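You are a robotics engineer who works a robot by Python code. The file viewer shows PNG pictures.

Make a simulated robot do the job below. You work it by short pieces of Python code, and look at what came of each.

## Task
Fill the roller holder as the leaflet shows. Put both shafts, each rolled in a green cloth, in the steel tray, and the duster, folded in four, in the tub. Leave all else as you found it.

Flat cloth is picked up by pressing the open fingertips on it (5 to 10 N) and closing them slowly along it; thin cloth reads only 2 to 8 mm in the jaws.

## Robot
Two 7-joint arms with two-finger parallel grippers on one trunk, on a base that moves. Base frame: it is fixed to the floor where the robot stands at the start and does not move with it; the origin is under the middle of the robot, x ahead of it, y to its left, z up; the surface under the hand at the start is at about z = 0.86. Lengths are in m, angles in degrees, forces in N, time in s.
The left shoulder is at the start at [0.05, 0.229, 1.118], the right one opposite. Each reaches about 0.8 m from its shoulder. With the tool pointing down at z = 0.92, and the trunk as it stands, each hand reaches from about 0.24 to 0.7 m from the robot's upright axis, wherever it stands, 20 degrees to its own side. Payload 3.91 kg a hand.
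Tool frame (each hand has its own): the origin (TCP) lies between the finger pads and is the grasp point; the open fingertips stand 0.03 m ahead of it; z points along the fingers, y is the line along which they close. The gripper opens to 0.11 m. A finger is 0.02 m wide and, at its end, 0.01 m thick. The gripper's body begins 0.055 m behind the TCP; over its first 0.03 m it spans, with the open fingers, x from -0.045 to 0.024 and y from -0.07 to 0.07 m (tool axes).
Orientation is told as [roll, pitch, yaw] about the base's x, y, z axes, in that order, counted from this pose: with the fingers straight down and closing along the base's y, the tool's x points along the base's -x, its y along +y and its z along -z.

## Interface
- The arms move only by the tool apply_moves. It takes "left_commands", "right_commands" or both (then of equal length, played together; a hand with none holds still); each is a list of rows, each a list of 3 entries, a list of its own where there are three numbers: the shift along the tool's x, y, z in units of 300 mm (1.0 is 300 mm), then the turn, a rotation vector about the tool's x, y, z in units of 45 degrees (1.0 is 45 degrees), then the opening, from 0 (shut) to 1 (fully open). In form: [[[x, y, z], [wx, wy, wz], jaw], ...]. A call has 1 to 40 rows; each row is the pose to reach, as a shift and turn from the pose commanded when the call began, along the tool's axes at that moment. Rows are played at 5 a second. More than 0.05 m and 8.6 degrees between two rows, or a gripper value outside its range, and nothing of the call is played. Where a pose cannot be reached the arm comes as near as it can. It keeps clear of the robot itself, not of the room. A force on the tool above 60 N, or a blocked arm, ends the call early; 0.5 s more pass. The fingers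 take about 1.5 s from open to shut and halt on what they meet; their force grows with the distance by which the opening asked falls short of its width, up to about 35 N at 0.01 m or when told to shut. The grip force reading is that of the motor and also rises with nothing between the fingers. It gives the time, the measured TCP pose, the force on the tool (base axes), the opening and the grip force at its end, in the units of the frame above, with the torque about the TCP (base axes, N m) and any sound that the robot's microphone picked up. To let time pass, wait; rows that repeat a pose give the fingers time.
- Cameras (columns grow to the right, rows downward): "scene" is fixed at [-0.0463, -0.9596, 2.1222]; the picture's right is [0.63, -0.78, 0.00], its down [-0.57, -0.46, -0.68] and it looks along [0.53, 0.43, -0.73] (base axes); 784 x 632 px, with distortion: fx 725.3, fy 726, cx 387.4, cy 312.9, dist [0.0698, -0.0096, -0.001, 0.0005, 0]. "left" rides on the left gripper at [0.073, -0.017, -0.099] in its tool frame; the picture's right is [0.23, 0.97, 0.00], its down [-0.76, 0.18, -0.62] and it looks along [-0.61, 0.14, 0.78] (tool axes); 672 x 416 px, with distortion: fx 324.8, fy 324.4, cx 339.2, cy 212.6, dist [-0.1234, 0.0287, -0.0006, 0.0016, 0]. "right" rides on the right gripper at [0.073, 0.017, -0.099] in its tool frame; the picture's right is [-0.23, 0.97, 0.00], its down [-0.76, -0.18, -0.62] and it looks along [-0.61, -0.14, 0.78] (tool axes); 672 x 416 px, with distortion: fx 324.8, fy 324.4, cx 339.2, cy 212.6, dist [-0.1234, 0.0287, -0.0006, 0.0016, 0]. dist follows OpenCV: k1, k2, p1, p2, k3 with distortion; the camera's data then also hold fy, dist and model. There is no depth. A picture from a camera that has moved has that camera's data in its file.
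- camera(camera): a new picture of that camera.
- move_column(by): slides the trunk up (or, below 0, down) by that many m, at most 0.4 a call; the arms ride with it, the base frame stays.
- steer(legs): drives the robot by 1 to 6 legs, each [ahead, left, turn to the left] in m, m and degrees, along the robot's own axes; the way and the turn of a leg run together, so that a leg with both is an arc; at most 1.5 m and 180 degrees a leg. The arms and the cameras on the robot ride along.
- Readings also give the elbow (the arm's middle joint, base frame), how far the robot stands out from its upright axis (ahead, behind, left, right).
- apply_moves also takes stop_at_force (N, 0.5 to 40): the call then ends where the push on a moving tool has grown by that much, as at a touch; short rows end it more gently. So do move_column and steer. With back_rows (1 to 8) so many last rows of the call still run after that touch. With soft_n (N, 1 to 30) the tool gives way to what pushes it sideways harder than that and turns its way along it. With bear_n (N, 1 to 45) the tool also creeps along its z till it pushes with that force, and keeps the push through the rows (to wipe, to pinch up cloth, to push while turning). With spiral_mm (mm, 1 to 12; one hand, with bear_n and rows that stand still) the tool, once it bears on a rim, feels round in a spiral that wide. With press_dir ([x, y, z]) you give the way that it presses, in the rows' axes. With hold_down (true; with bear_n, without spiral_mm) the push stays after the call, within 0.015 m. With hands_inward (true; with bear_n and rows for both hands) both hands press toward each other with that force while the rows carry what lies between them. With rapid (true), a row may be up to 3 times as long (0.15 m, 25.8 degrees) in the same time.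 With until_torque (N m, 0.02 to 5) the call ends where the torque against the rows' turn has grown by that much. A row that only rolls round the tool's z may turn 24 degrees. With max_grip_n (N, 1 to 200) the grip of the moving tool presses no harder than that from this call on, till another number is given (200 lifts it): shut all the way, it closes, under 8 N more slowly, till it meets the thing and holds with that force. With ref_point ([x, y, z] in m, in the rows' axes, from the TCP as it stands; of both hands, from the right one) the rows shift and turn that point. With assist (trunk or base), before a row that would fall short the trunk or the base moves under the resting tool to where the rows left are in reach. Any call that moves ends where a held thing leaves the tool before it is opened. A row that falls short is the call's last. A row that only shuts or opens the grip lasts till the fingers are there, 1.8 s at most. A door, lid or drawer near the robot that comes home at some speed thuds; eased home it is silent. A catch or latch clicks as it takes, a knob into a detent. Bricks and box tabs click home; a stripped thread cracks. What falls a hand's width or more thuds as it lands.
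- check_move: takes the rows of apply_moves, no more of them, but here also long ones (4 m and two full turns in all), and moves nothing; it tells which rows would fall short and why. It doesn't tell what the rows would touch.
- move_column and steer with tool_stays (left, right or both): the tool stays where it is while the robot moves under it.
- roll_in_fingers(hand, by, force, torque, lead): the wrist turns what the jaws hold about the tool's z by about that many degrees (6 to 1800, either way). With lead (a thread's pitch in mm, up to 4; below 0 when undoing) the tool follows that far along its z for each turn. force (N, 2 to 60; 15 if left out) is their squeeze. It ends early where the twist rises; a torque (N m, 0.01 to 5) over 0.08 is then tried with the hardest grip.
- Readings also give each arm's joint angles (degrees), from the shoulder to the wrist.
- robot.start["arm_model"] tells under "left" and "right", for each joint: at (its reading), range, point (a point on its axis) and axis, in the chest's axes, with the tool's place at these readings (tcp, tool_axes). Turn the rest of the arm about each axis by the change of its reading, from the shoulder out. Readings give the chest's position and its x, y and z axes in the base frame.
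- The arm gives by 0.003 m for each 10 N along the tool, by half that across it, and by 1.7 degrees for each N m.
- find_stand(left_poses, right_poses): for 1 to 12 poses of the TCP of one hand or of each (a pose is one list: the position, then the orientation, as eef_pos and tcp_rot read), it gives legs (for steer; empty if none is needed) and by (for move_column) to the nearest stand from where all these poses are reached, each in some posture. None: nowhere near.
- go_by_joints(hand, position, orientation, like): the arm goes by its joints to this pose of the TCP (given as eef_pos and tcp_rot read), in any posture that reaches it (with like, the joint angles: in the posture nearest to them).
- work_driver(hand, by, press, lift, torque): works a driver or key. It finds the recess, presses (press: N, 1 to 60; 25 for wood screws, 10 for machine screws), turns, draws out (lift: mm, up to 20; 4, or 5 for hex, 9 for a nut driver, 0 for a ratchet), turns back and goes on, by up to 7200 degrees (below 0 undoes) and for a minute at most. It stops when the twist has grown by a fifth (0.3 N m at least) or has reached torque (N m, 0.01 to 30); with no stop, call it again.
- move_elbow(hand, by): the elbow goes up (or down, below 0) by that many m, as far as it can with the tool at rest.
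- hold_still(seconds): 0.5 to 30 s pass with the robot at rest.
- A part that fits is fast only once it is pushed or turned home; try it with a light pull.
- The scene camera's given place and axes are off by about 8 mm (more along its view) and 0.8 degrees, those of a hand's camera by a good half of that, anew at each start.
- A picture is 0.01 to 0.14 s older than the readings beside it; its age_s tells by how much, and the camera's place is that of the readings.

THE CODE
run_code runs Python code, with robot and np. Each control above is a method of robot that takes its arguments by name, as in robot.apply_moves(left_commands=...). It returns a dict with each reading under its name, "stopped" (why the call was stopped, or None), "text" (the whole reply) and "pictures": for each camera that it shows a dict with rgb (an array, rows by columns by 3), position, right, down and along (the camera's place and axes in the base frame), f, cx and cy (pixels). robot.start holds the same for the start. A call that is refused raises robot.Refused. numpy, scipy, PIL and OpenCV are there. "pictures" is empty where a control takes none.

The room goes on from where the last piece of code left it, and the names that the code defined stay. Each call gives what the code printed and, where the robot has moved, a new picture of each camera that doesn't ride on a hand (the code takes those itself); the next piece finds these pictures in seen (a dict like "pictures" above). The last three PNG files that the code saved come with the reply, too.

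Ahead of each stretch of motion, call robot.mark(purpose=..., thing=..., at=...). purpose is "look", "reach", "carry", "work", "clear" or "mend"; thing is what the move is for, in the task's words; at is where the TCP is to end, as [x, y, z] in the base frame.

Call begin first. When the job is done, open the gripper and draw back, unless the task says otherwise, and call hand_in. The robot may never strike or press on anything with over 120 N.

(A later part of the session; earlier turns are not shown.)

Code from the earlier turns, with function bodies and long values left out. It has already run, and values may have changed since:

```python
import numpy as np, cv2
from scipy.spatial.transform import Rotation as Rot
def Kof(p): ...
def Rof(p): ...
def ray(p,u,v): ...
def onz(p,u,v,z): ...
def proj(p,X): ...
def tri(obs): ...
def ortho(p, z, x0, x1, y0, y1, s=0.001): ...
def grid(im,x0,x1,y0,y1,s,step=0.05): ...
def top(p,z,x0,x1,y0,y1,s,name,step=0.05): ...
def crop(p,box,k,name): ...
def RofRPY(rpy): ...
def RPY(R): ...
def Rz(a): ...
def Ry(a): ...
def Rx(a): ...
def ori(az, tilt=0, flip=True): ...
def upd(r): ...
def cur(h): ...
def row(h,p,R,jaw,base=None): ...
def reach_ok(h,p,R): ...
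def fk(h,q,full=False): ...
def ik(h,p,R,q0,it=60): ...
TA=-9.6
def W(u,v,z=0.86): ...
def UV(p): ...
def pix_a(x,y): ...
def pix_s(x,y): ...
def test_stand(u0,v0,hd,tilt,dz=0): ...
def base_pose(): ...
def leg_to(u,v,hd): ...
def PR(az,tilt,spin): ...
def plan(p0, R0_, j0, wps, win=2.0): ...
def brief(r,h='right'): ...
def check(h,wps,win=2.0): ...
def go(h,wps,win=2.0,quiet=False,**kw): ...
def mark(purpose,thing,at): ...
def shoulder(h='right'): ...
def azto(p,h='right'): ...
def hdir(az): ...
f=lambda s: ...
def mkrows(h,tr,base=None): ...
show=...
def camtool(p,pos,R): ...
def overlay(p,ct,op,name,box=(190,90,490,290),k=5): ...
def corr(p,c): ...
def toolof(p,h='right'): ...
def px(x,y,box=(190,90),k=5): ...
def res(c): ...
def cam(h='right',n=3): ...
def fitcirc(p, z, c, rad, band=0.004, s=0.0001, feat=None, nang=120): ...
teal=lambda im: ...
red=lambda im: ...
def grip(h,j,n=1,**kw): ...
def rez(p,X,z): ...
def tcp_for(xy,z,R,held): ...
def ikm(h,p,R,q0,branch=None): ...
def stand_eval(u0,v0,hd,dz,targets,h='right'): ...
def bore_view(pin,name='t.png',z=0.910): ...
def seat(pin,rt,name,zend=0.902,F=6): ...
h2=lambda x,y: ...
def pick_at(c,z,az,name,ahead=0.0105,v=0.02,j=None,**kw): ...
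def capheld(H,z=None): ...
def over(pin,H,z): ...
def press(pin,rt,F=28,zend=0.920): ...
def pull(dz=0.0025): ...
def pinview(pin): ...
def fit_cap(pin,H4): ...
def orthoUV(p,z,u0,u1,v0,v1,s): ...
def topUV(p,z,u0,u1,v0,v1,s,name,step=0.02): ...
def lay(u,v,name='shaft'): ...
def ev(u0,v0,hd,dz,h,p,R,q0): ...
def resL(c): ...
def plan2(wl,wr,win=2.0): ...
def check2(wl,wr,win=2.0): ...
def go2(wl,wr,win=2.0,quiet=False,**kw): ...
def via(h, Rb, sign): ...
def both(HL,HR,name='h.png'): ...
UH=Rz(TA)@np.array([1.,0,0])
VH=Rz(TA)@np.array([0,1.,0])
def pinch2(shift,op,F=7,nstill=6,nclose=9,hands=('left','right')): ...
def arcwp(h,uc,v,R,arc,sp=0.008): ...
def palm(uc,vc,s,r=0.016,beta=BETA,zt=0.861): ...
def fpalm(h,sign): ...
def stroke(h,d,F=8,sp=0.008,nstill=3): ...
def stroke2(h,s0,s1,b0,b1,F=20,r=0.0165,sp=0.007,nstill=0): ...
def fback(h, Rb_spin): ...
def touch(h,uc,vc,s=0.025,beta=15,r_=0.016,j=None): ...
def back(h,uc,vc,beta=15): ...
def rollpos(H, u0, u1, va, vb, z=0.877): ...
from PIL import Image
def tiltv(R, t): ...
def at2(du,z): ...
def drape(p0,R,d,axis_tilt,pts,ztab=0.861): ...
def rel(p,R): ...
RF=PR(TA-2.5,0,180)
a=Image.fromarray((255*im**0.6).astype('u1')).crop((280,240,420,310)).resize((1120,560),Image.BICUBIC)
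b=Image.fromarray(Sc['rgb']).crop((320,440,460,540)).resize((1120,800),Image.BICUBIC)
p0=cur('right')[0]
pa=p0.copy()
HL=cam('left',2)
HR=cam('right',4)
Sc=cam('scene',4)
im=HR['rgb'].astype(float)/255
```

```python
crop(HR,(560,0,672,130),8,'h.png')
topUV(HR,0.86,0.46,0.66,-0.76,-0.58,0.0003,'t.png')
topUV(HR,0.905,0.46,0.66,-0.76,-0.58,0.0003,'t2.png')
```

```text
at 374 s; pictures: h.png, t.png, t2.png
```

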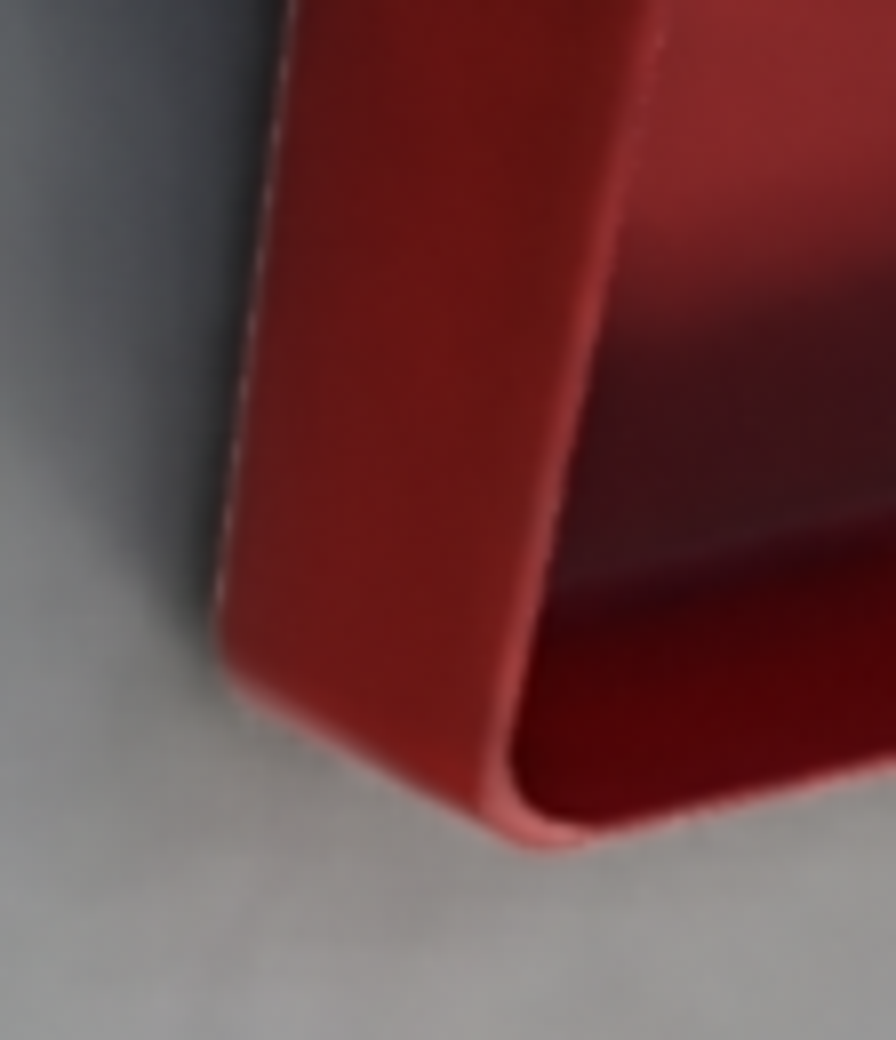

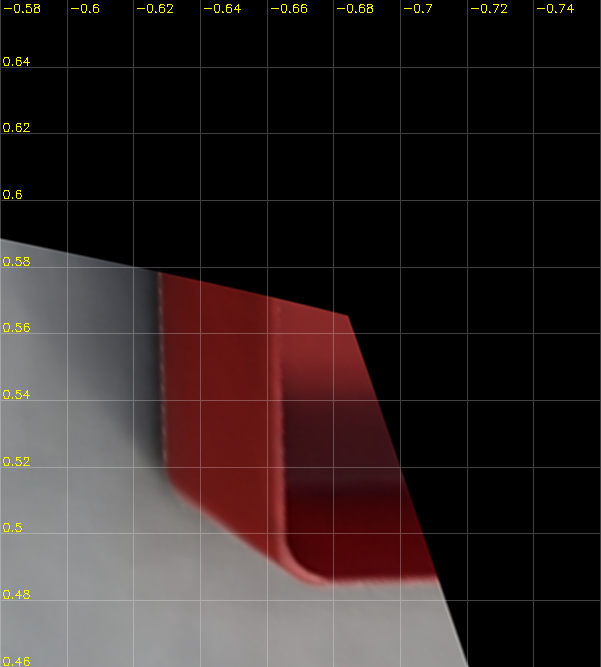

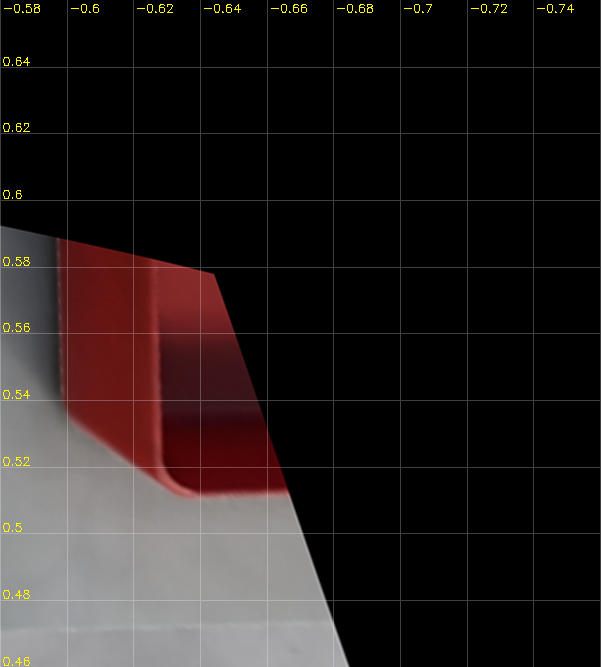

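```python
RF0=PR(TA+0.5,0,180)
def tw(u,v,z,t,vv=0.012):
    R=Rot.from_rotvec(UH*np.radians(t)).as_matrix()@RF0
    return dict(p=W(u,v,z)-0.03*R[:,2],R=R,v=vv,w=4)
UC=0.596
wA=[tw(UC,-0.56,0.987,0,0.022),tw(UC,-0.635,0.962,5,0.016),tw(UC,-0.69,0.932,12,0.012)]
wB=[tw(UC,-0.725,0.913,16,0.01),tw(UC,-0.745,0.896,19,0.008),tw(UC,-0.756,0.879,20,0.007)]
r=check('right',wA+wB)
if 'every row' in r['text']:
    mark('carry','duster, folded in four, into the tub',wB[-1]['p'])
    r=go('right',wA)
    HR=cam('right',3); show(HR,'h.png',1.75)
    Sc=cam('scene',3); crop(Sc,(390,450,600,632),5,'s.png')
```

```text
30 rows: every row is in reach
t 378.0 stop=None | right pos [0.4717, -0.7864, 0.9621] rot [-11.7, 0.1, 171.0] F [-0.2, 0.5, 0.0] T [-0.09, -0.01, -0.01] open 0.0023 grip 34.8 q [84.4, 44.8, -74.4, 74.2, -86.5, 95.0, 26.0] elbow [0.1747, -0.8849, 1.098]
right joints allow a turn about the tool's z of: [140.0, -190.0]
at 378 s; pictures: scene, h.png, s.png
```

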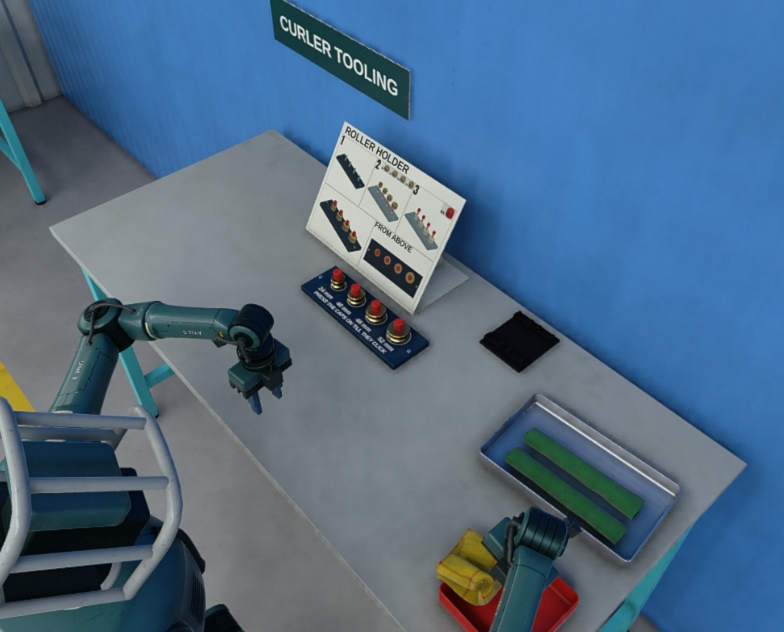

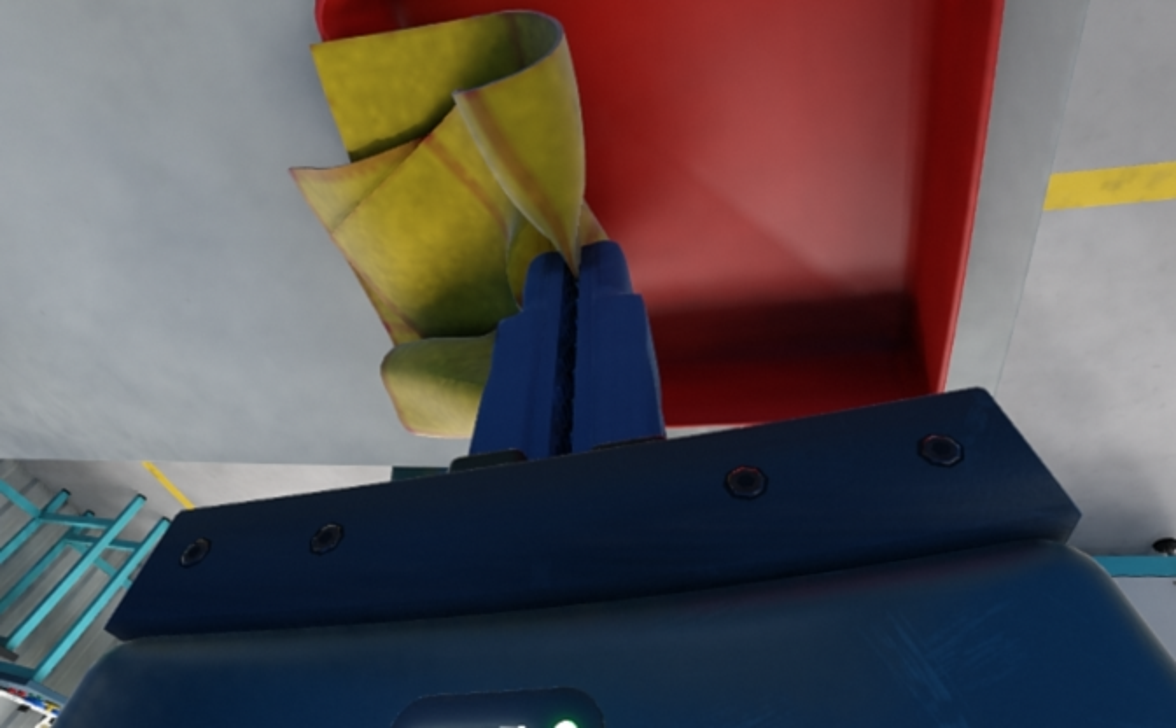

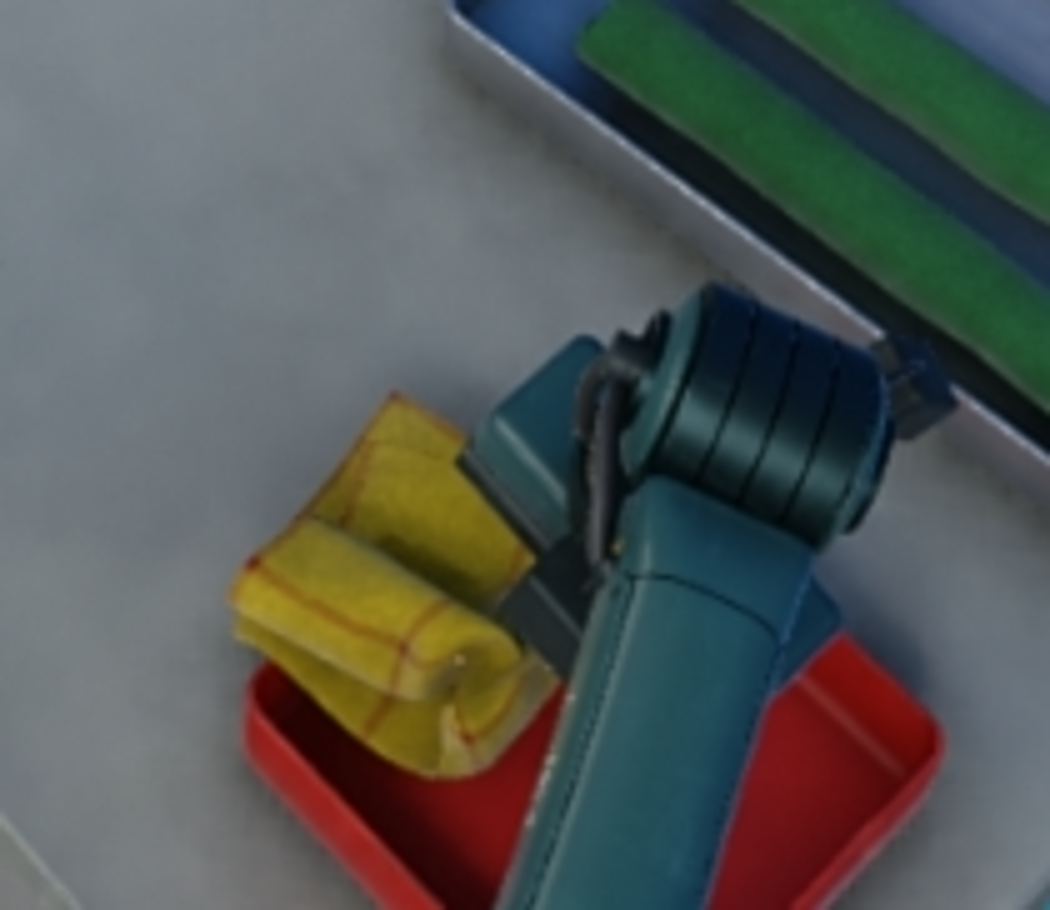

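```python
topUV(HR,0.905,0.46,0.72,-0.84,-0.56,0.0004,'t2.png')
r=go('right',wB,win=1.5,stop_at_force=5)
HR=cam('right',3); show(HR,'h.png',1.75)
Sc=cam('scene',3); crop(Sc,(410,480,610,632),5.5,'s.png')
topUV(HR,0.872,0.46,0.72,-0.84,-0.56,0.0004,'t.png')
```

```text
t 382.4 stop=None | right pos [0.4604, -0.8538, 0.9068] rot [-20.2, 0.4, 170.9] F [-0.3, 0.1, 0.3] T [-0.01, -0.01, -0.01] open 0.0023 grip 35.2 q [76.6, 49.7, -71.8, 64.2, -81.3, 89.6, 9.7] elbow [0.1489, -0.8999, 1.0718]
right joints allow a turn about the tool's z of: [160.0, -180.0]
at 382 s; pictures: scene, h.png, s.png, t.png
```

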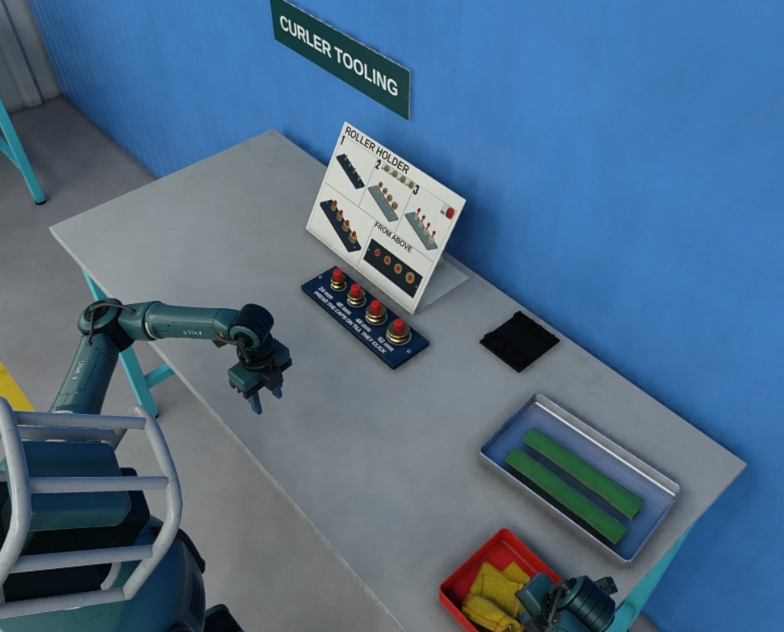

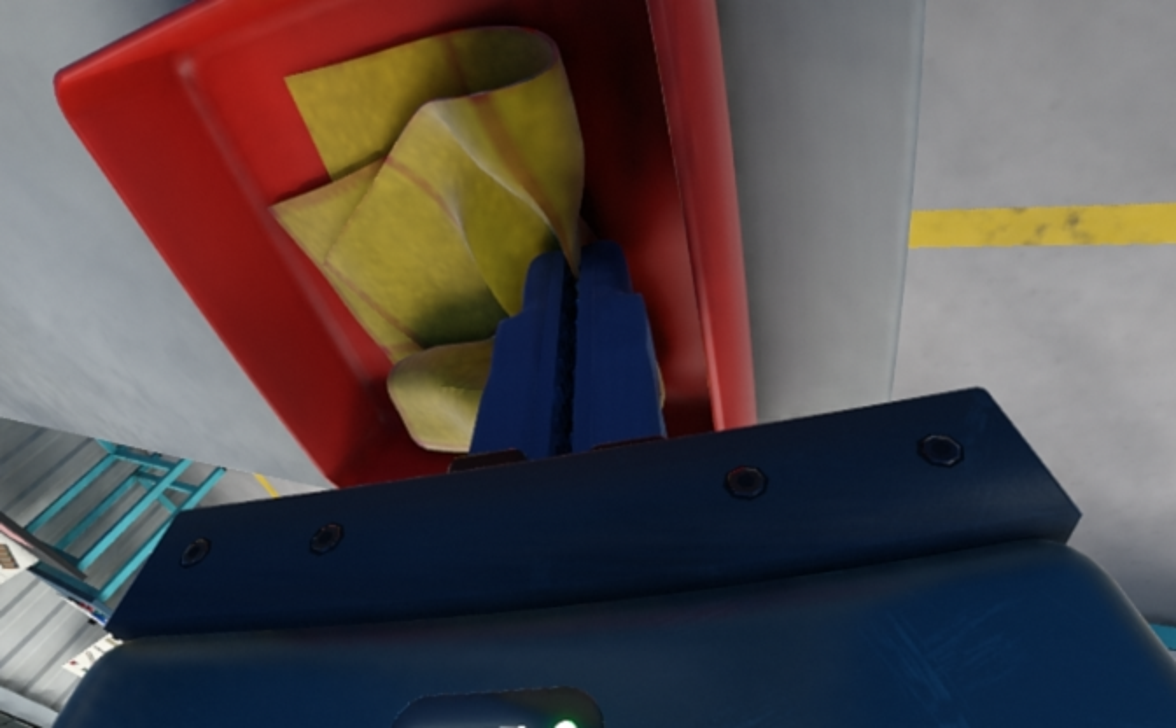

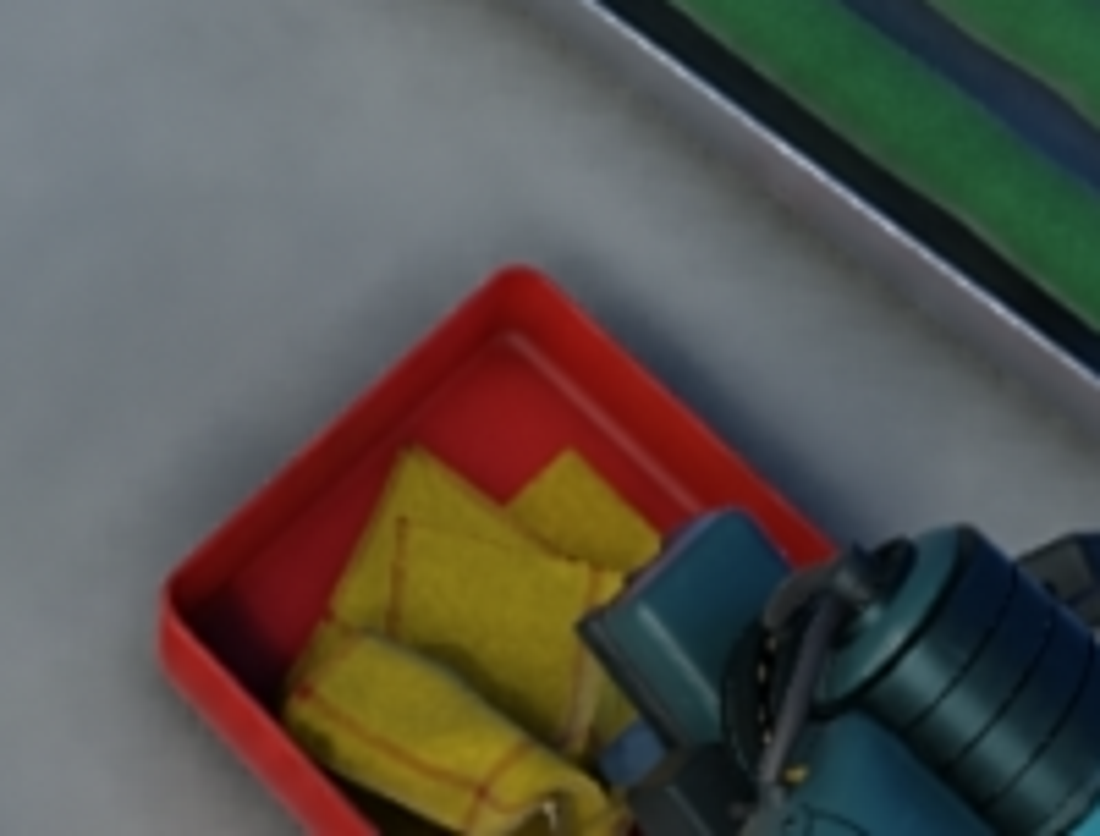

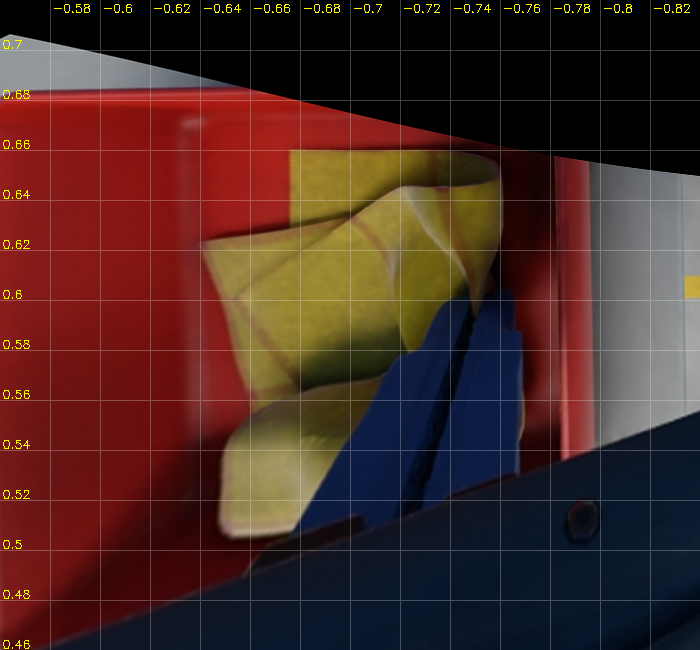

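```python
p,R=cur('right')
hov=W(0.60,-0.715,0.99)
mark('clear','duster in the tub',hov)
wps=[dict(p=p-0.002*R[:,2]+0.002*VH,j=0.02/0.11,n=4),dict(p=p-0.02*R[:,2]+0.002*VH+[0,0,0.01],v=0.008),dict(p=p-0.02*R[:,2]+0.002*VH+[0,0,0.045],v=0.015),dict(p=hov,R=RF0,v=0.02,j=0.04/0.11)]
r=go('right',wps,win=1.5,stop_at_force=None) if False else go('right',wps,win=1.5)
HR=cam('right',3); show(HR,'h.png',1.75)
Sc=cam('scene',3); crop(Sc,(410,480,610,632),5.5,'s.png')
topUV(HR,0.872,0.46,0.72,-0.84,-0.56,0.0004,'t.png')
```

```text
t 386.0 stop=None | right pos [0.4729, -0.8059, 0.9906] rot [-0.1, 0.1, 170.8] F [-0.1, 0.2, -0.1] T [-0.03, -0.01, 0.0] open 0.0405 grip 0.0 q [89.8, 42.3, -77.1, 73.2, -93.8, 102.0, 27.1] elbow [0.1871, -0.877, 1.1191]
right joints allow a turn about the tool's z of: [140.0, -190.0]
at 386 s; pictures: scene, h.png, s.png, t.png
```

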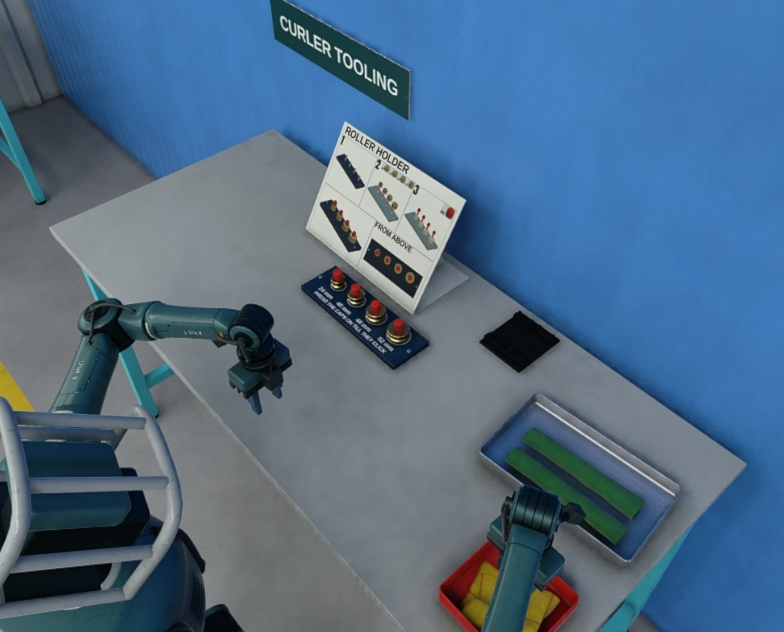

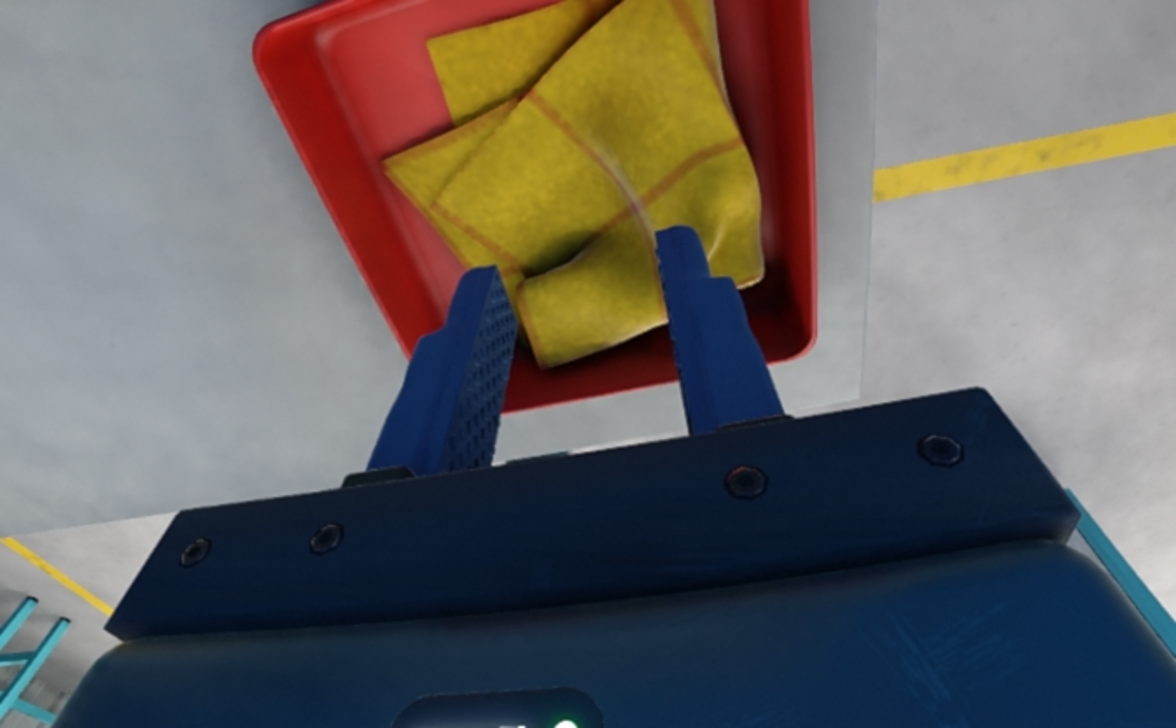

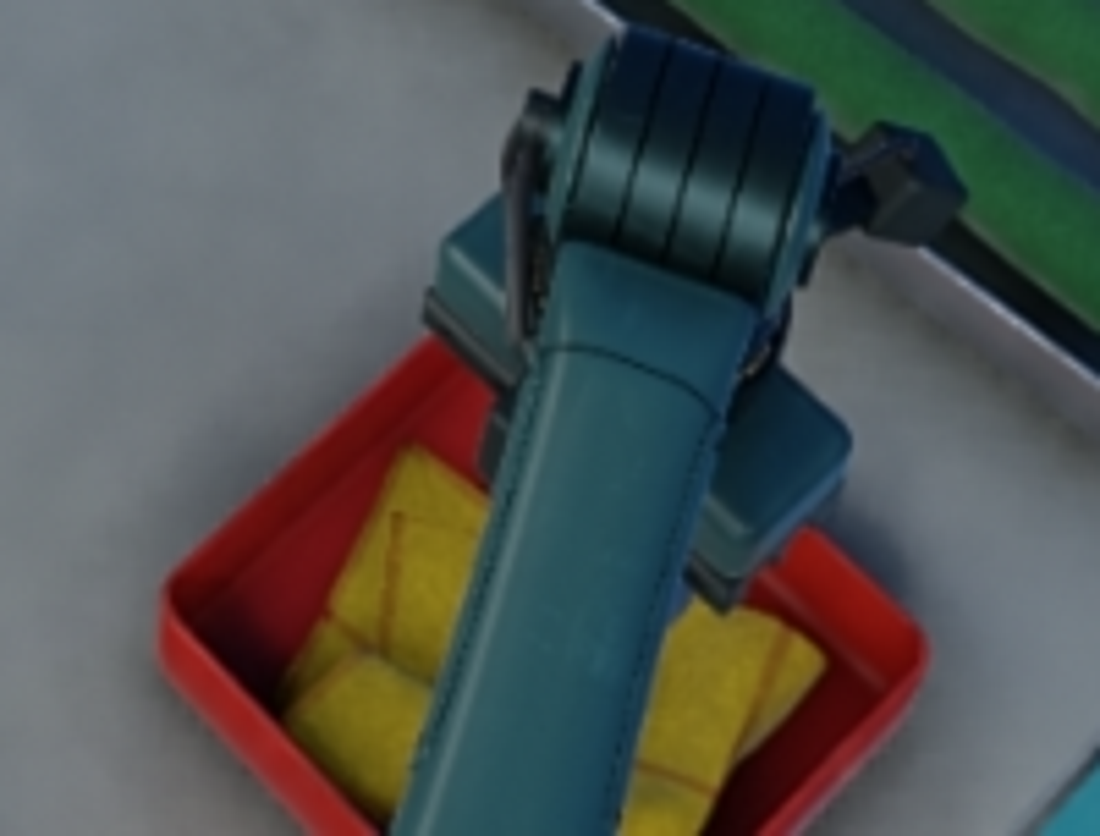

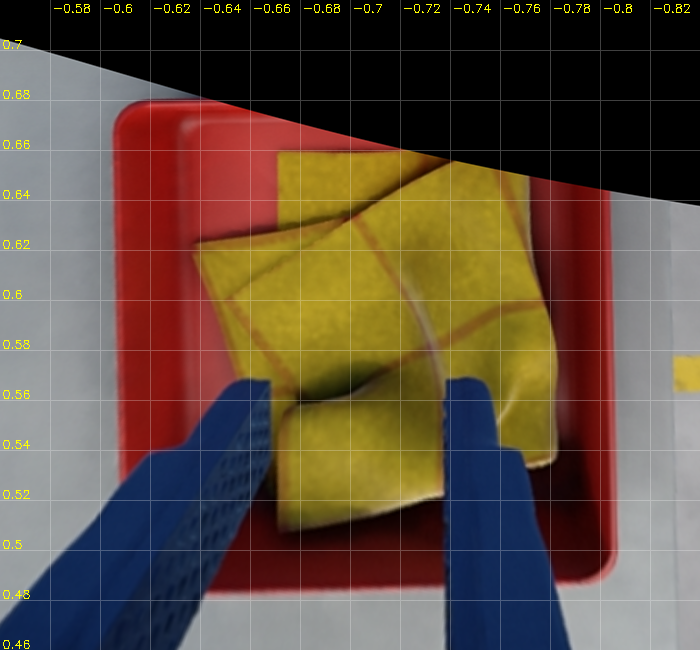

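```python
Hq=HR
RP=PR(TA+100,0,180); E10=hdir(TA+10)
pc=W(0.593,-0.6515,0.935)
mark('mend','duster (square its upper half)',W(0.593,-0.6515,0.897))
wps=[dict(p=W(0.595,-0.66,0.96),R=RP,j=0.029/0.11),dict(p=pc,v=0.015)]
r=check('right',wps)
if 'every row' in r['text']:
    r=go('right',wps)
    HR=cam('right',3); show(HR,'h.png',1.75)
    topUV(HR,0.867,0.48,0.72,-0.82,-0.58,0.0003,'t.png')
    print(UV(cur('right')[0]))
```

```text
17 rows: every row is in reach
t 390.0 stop=None | right pos [0.4752, -0.7411, 0.934] rot [-0.2, 0.1, -89.5] F [0.1, 0.2, 0.0] T [-0.02, 0.01, 0.01] open 0.0284 grip 0.0 q [84.7, 38.3, -79.9, 79.4, -95.1, 96.1, -62.7] elbow [0.2029, -0.8629, 1.0952]
right joints allow a turn about the tool's z of: [230.0, -110.0]
[ 0.59213764 -0.65147315  0.934     ]
at 390 s; pictures: scene, h.png, t.png
```

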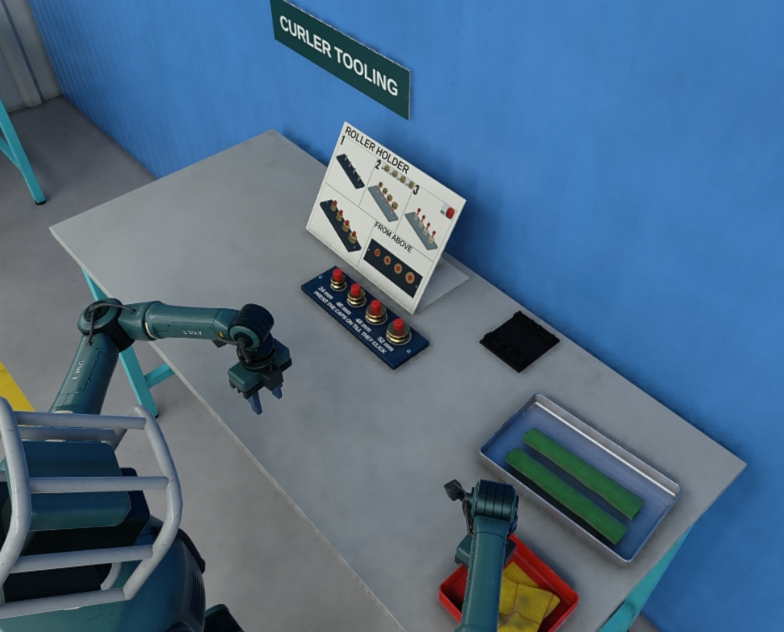

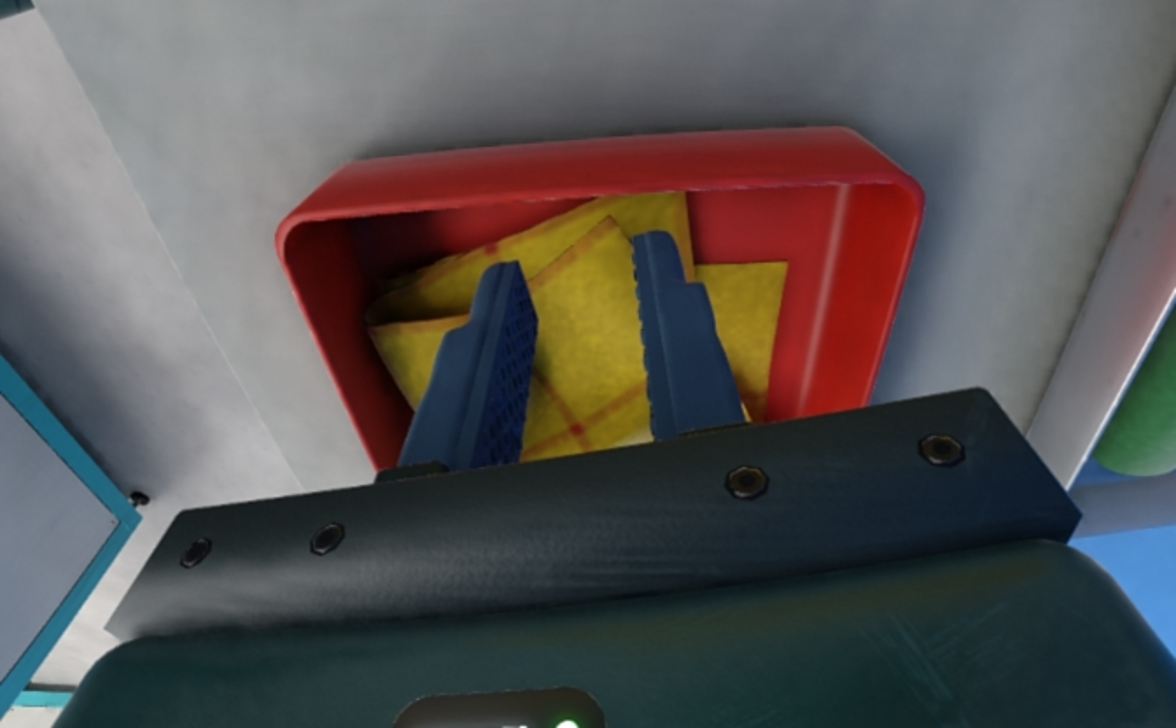

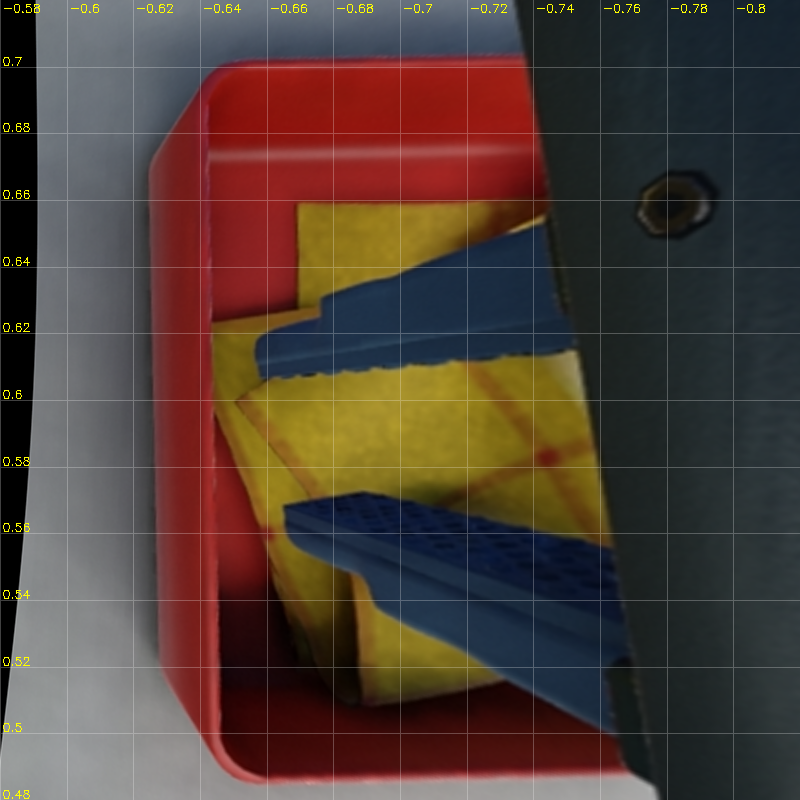

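```python
pg=W(0.5935,-0.6525,0.902)
r=go('right',[dict(p=pg,R=RP,v=0.01)],win=1.0,stop_at_force=4)
print(UV(cur('right')[0]))
if not r['stopped']:
    r=pinch2(-0.011*E10,0.029,F=6,nstill=4,nclose=8,hands=('right',))
HR=cam('right',3); show(HR,'h.png',1.75)
topUV(HR,0.867,0.48,0.72,-0.82,-0.58,0.0003,'t.png')
Sc=cam('scene',3); crop(Sc,(410,480,610,632),5.5,'s.png')
print(UV(cur('right')[0]))
```

```text
t 391.9 stop=None | right pos [0.4767, -0.742, 0.9024] rot [-0.2, 0.1, -89.5] F [0.1, 0.6, 0.1] T [-0.07, 0.0, 0.01] open 0.0284 grip 0.1 q [81.8, 38.2, -81.0, 78.7, -96.9, 92.7, -63.2] elbow [0.2019, -0.862, 1.082]
right joints allow a turn about the tool's z of: [230.0, -110.0]
[ 0.59376672 -0.6521104   0.9024    ]
t 394.8 stop=None | right pos [0.4666, -0.7416, 0.8979] rot [0.5, -0.3, -89.5] F [1.7, -0.1, 6.9] T [-0.08, 0.0, 0.0] open 0.002 grip 10.0 q [81.0, 40.2, -81.1, 82.5, -97.6, 91.8, -61.5] elbow [0.193, -0.869, 1.079]
left_mean force: [-0.16, 0.2, 0.29]
right_mean force: [1.75, 0.14, 6.45]
right joints allow a turn about the tool's z of: [230.0, -110.0]
[ 0.58374145 -0.65340036  0.8979    ]
at 395 s; pictures: scene, h.png, t.png, s.png
```

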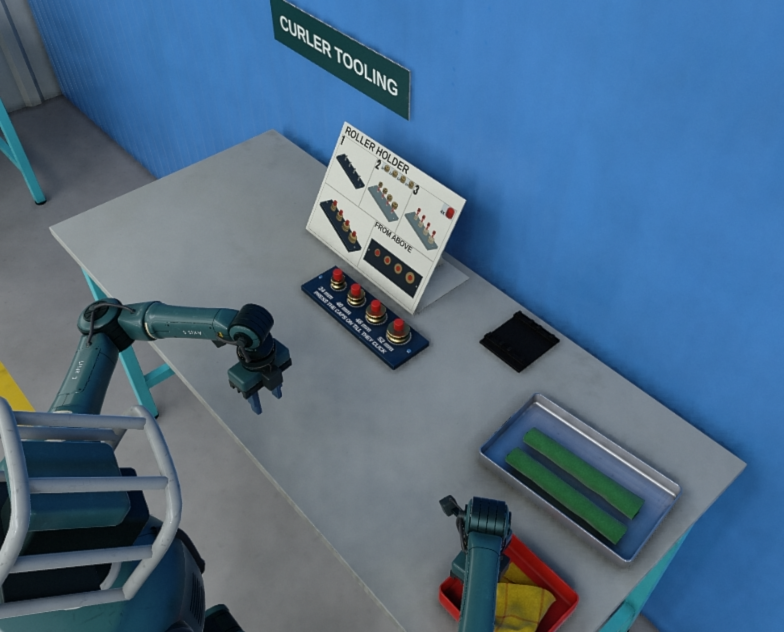

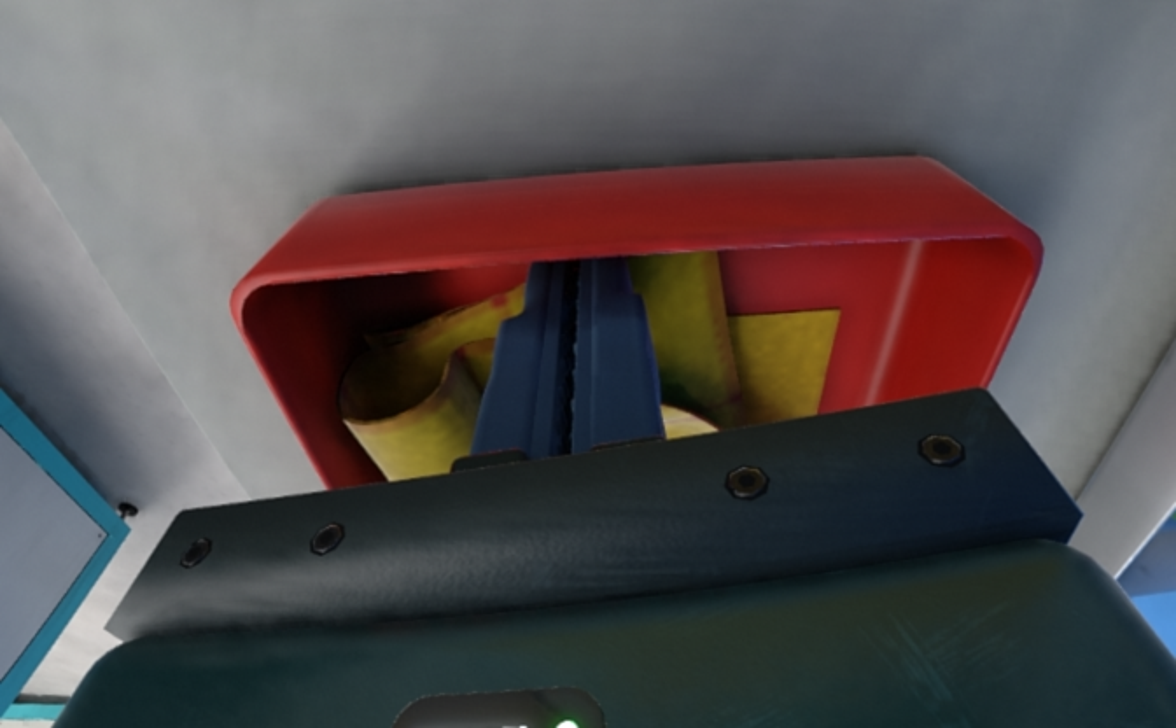

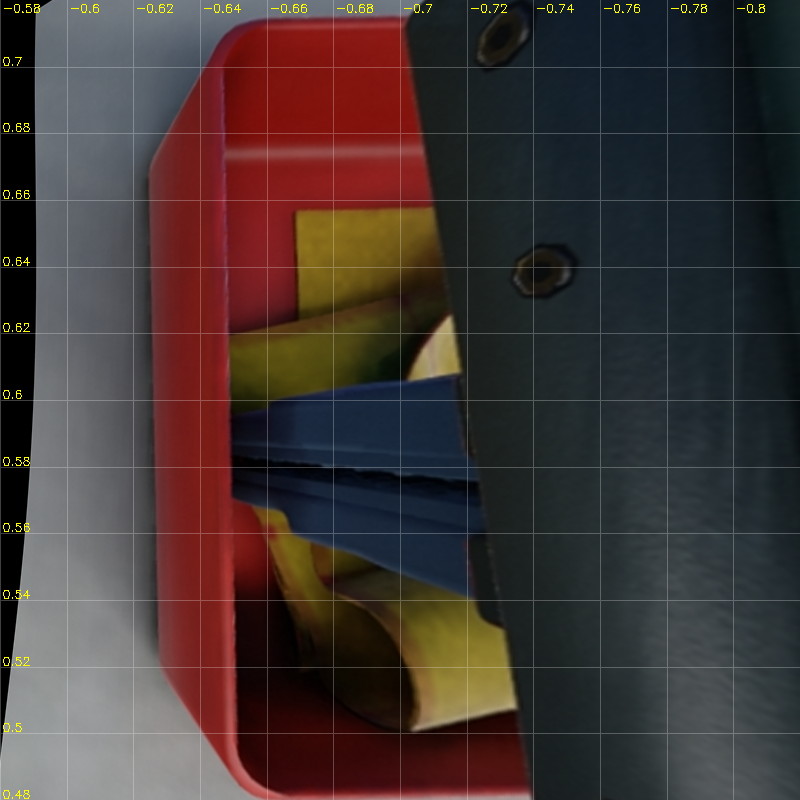

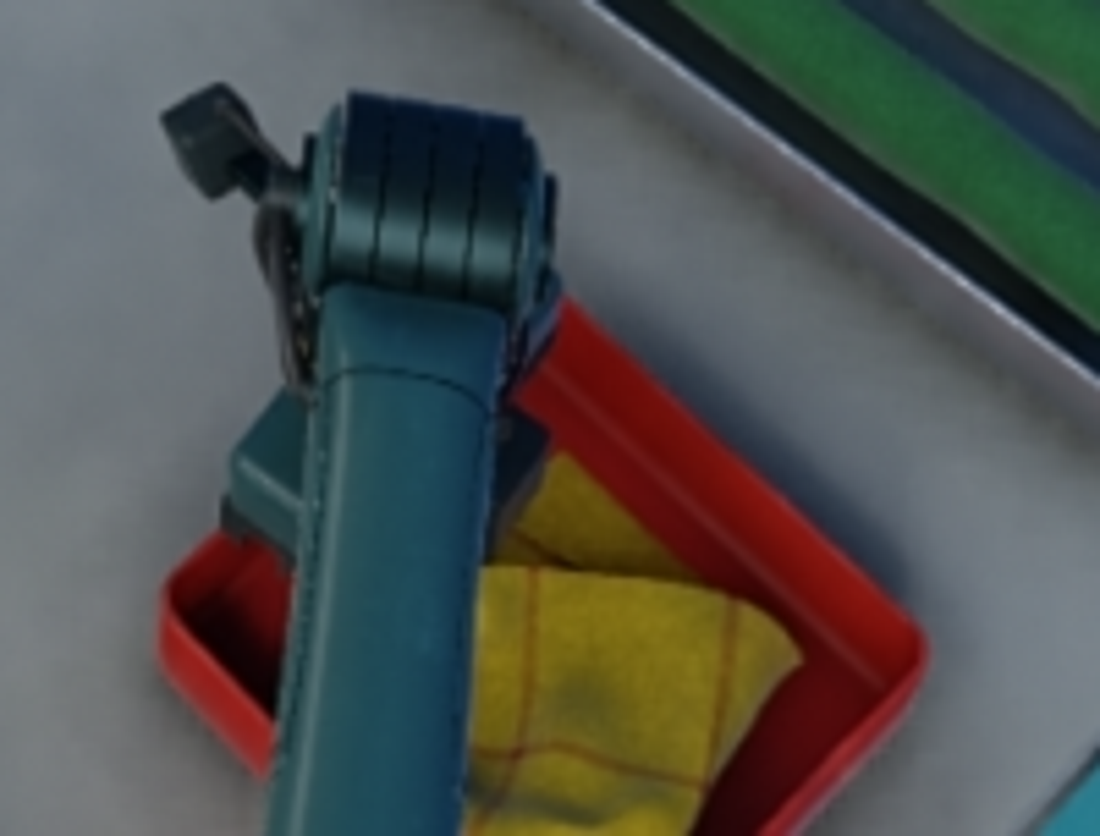

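```python
RP2=PR(TA+95,0,180)
pt=W(0.618,-0.660,0.915)
mark('mend','duster (square its top layer)',pt)
r=go('right',[dict(p=W(0.586,-0.655,0.917),R=RP,v=0.008),dict(p=pt,R=RP2,v=0.008)],win=1.5)
HR=cam('right',3); show(HR,'h.png',1.75)
topUV(HR,0.867,0.48,0.72,-0.82,-0.58,0.0003,'t.png')
Sc=cam('scene',3); crop(Sc,(410,480,610,632),5.5,'s.png')
print(UV(cur('right')[0]))
```

```text
t 396.8 stop=None | right pos [0.4988, -0.7545, 0.9119] rot [-0.6, 0.0, -94.7] F [0.0, 0.3, 0.0] T [-0.05, 0.0, 0.0] open 0.002 grip 10.2 q [83.3, 34.7, -80.6, 70.1, -96.9, 93.8, -63.1] elbow [0.2161, -0.8491, 1.0869]
right joints allow a turn about the tool's z of: [230.0, -100.0]
[ 0.61764184 -0.66074976  0.9119    ]
at 397 s; pictures: scene, h.png, t.png, s.png
```

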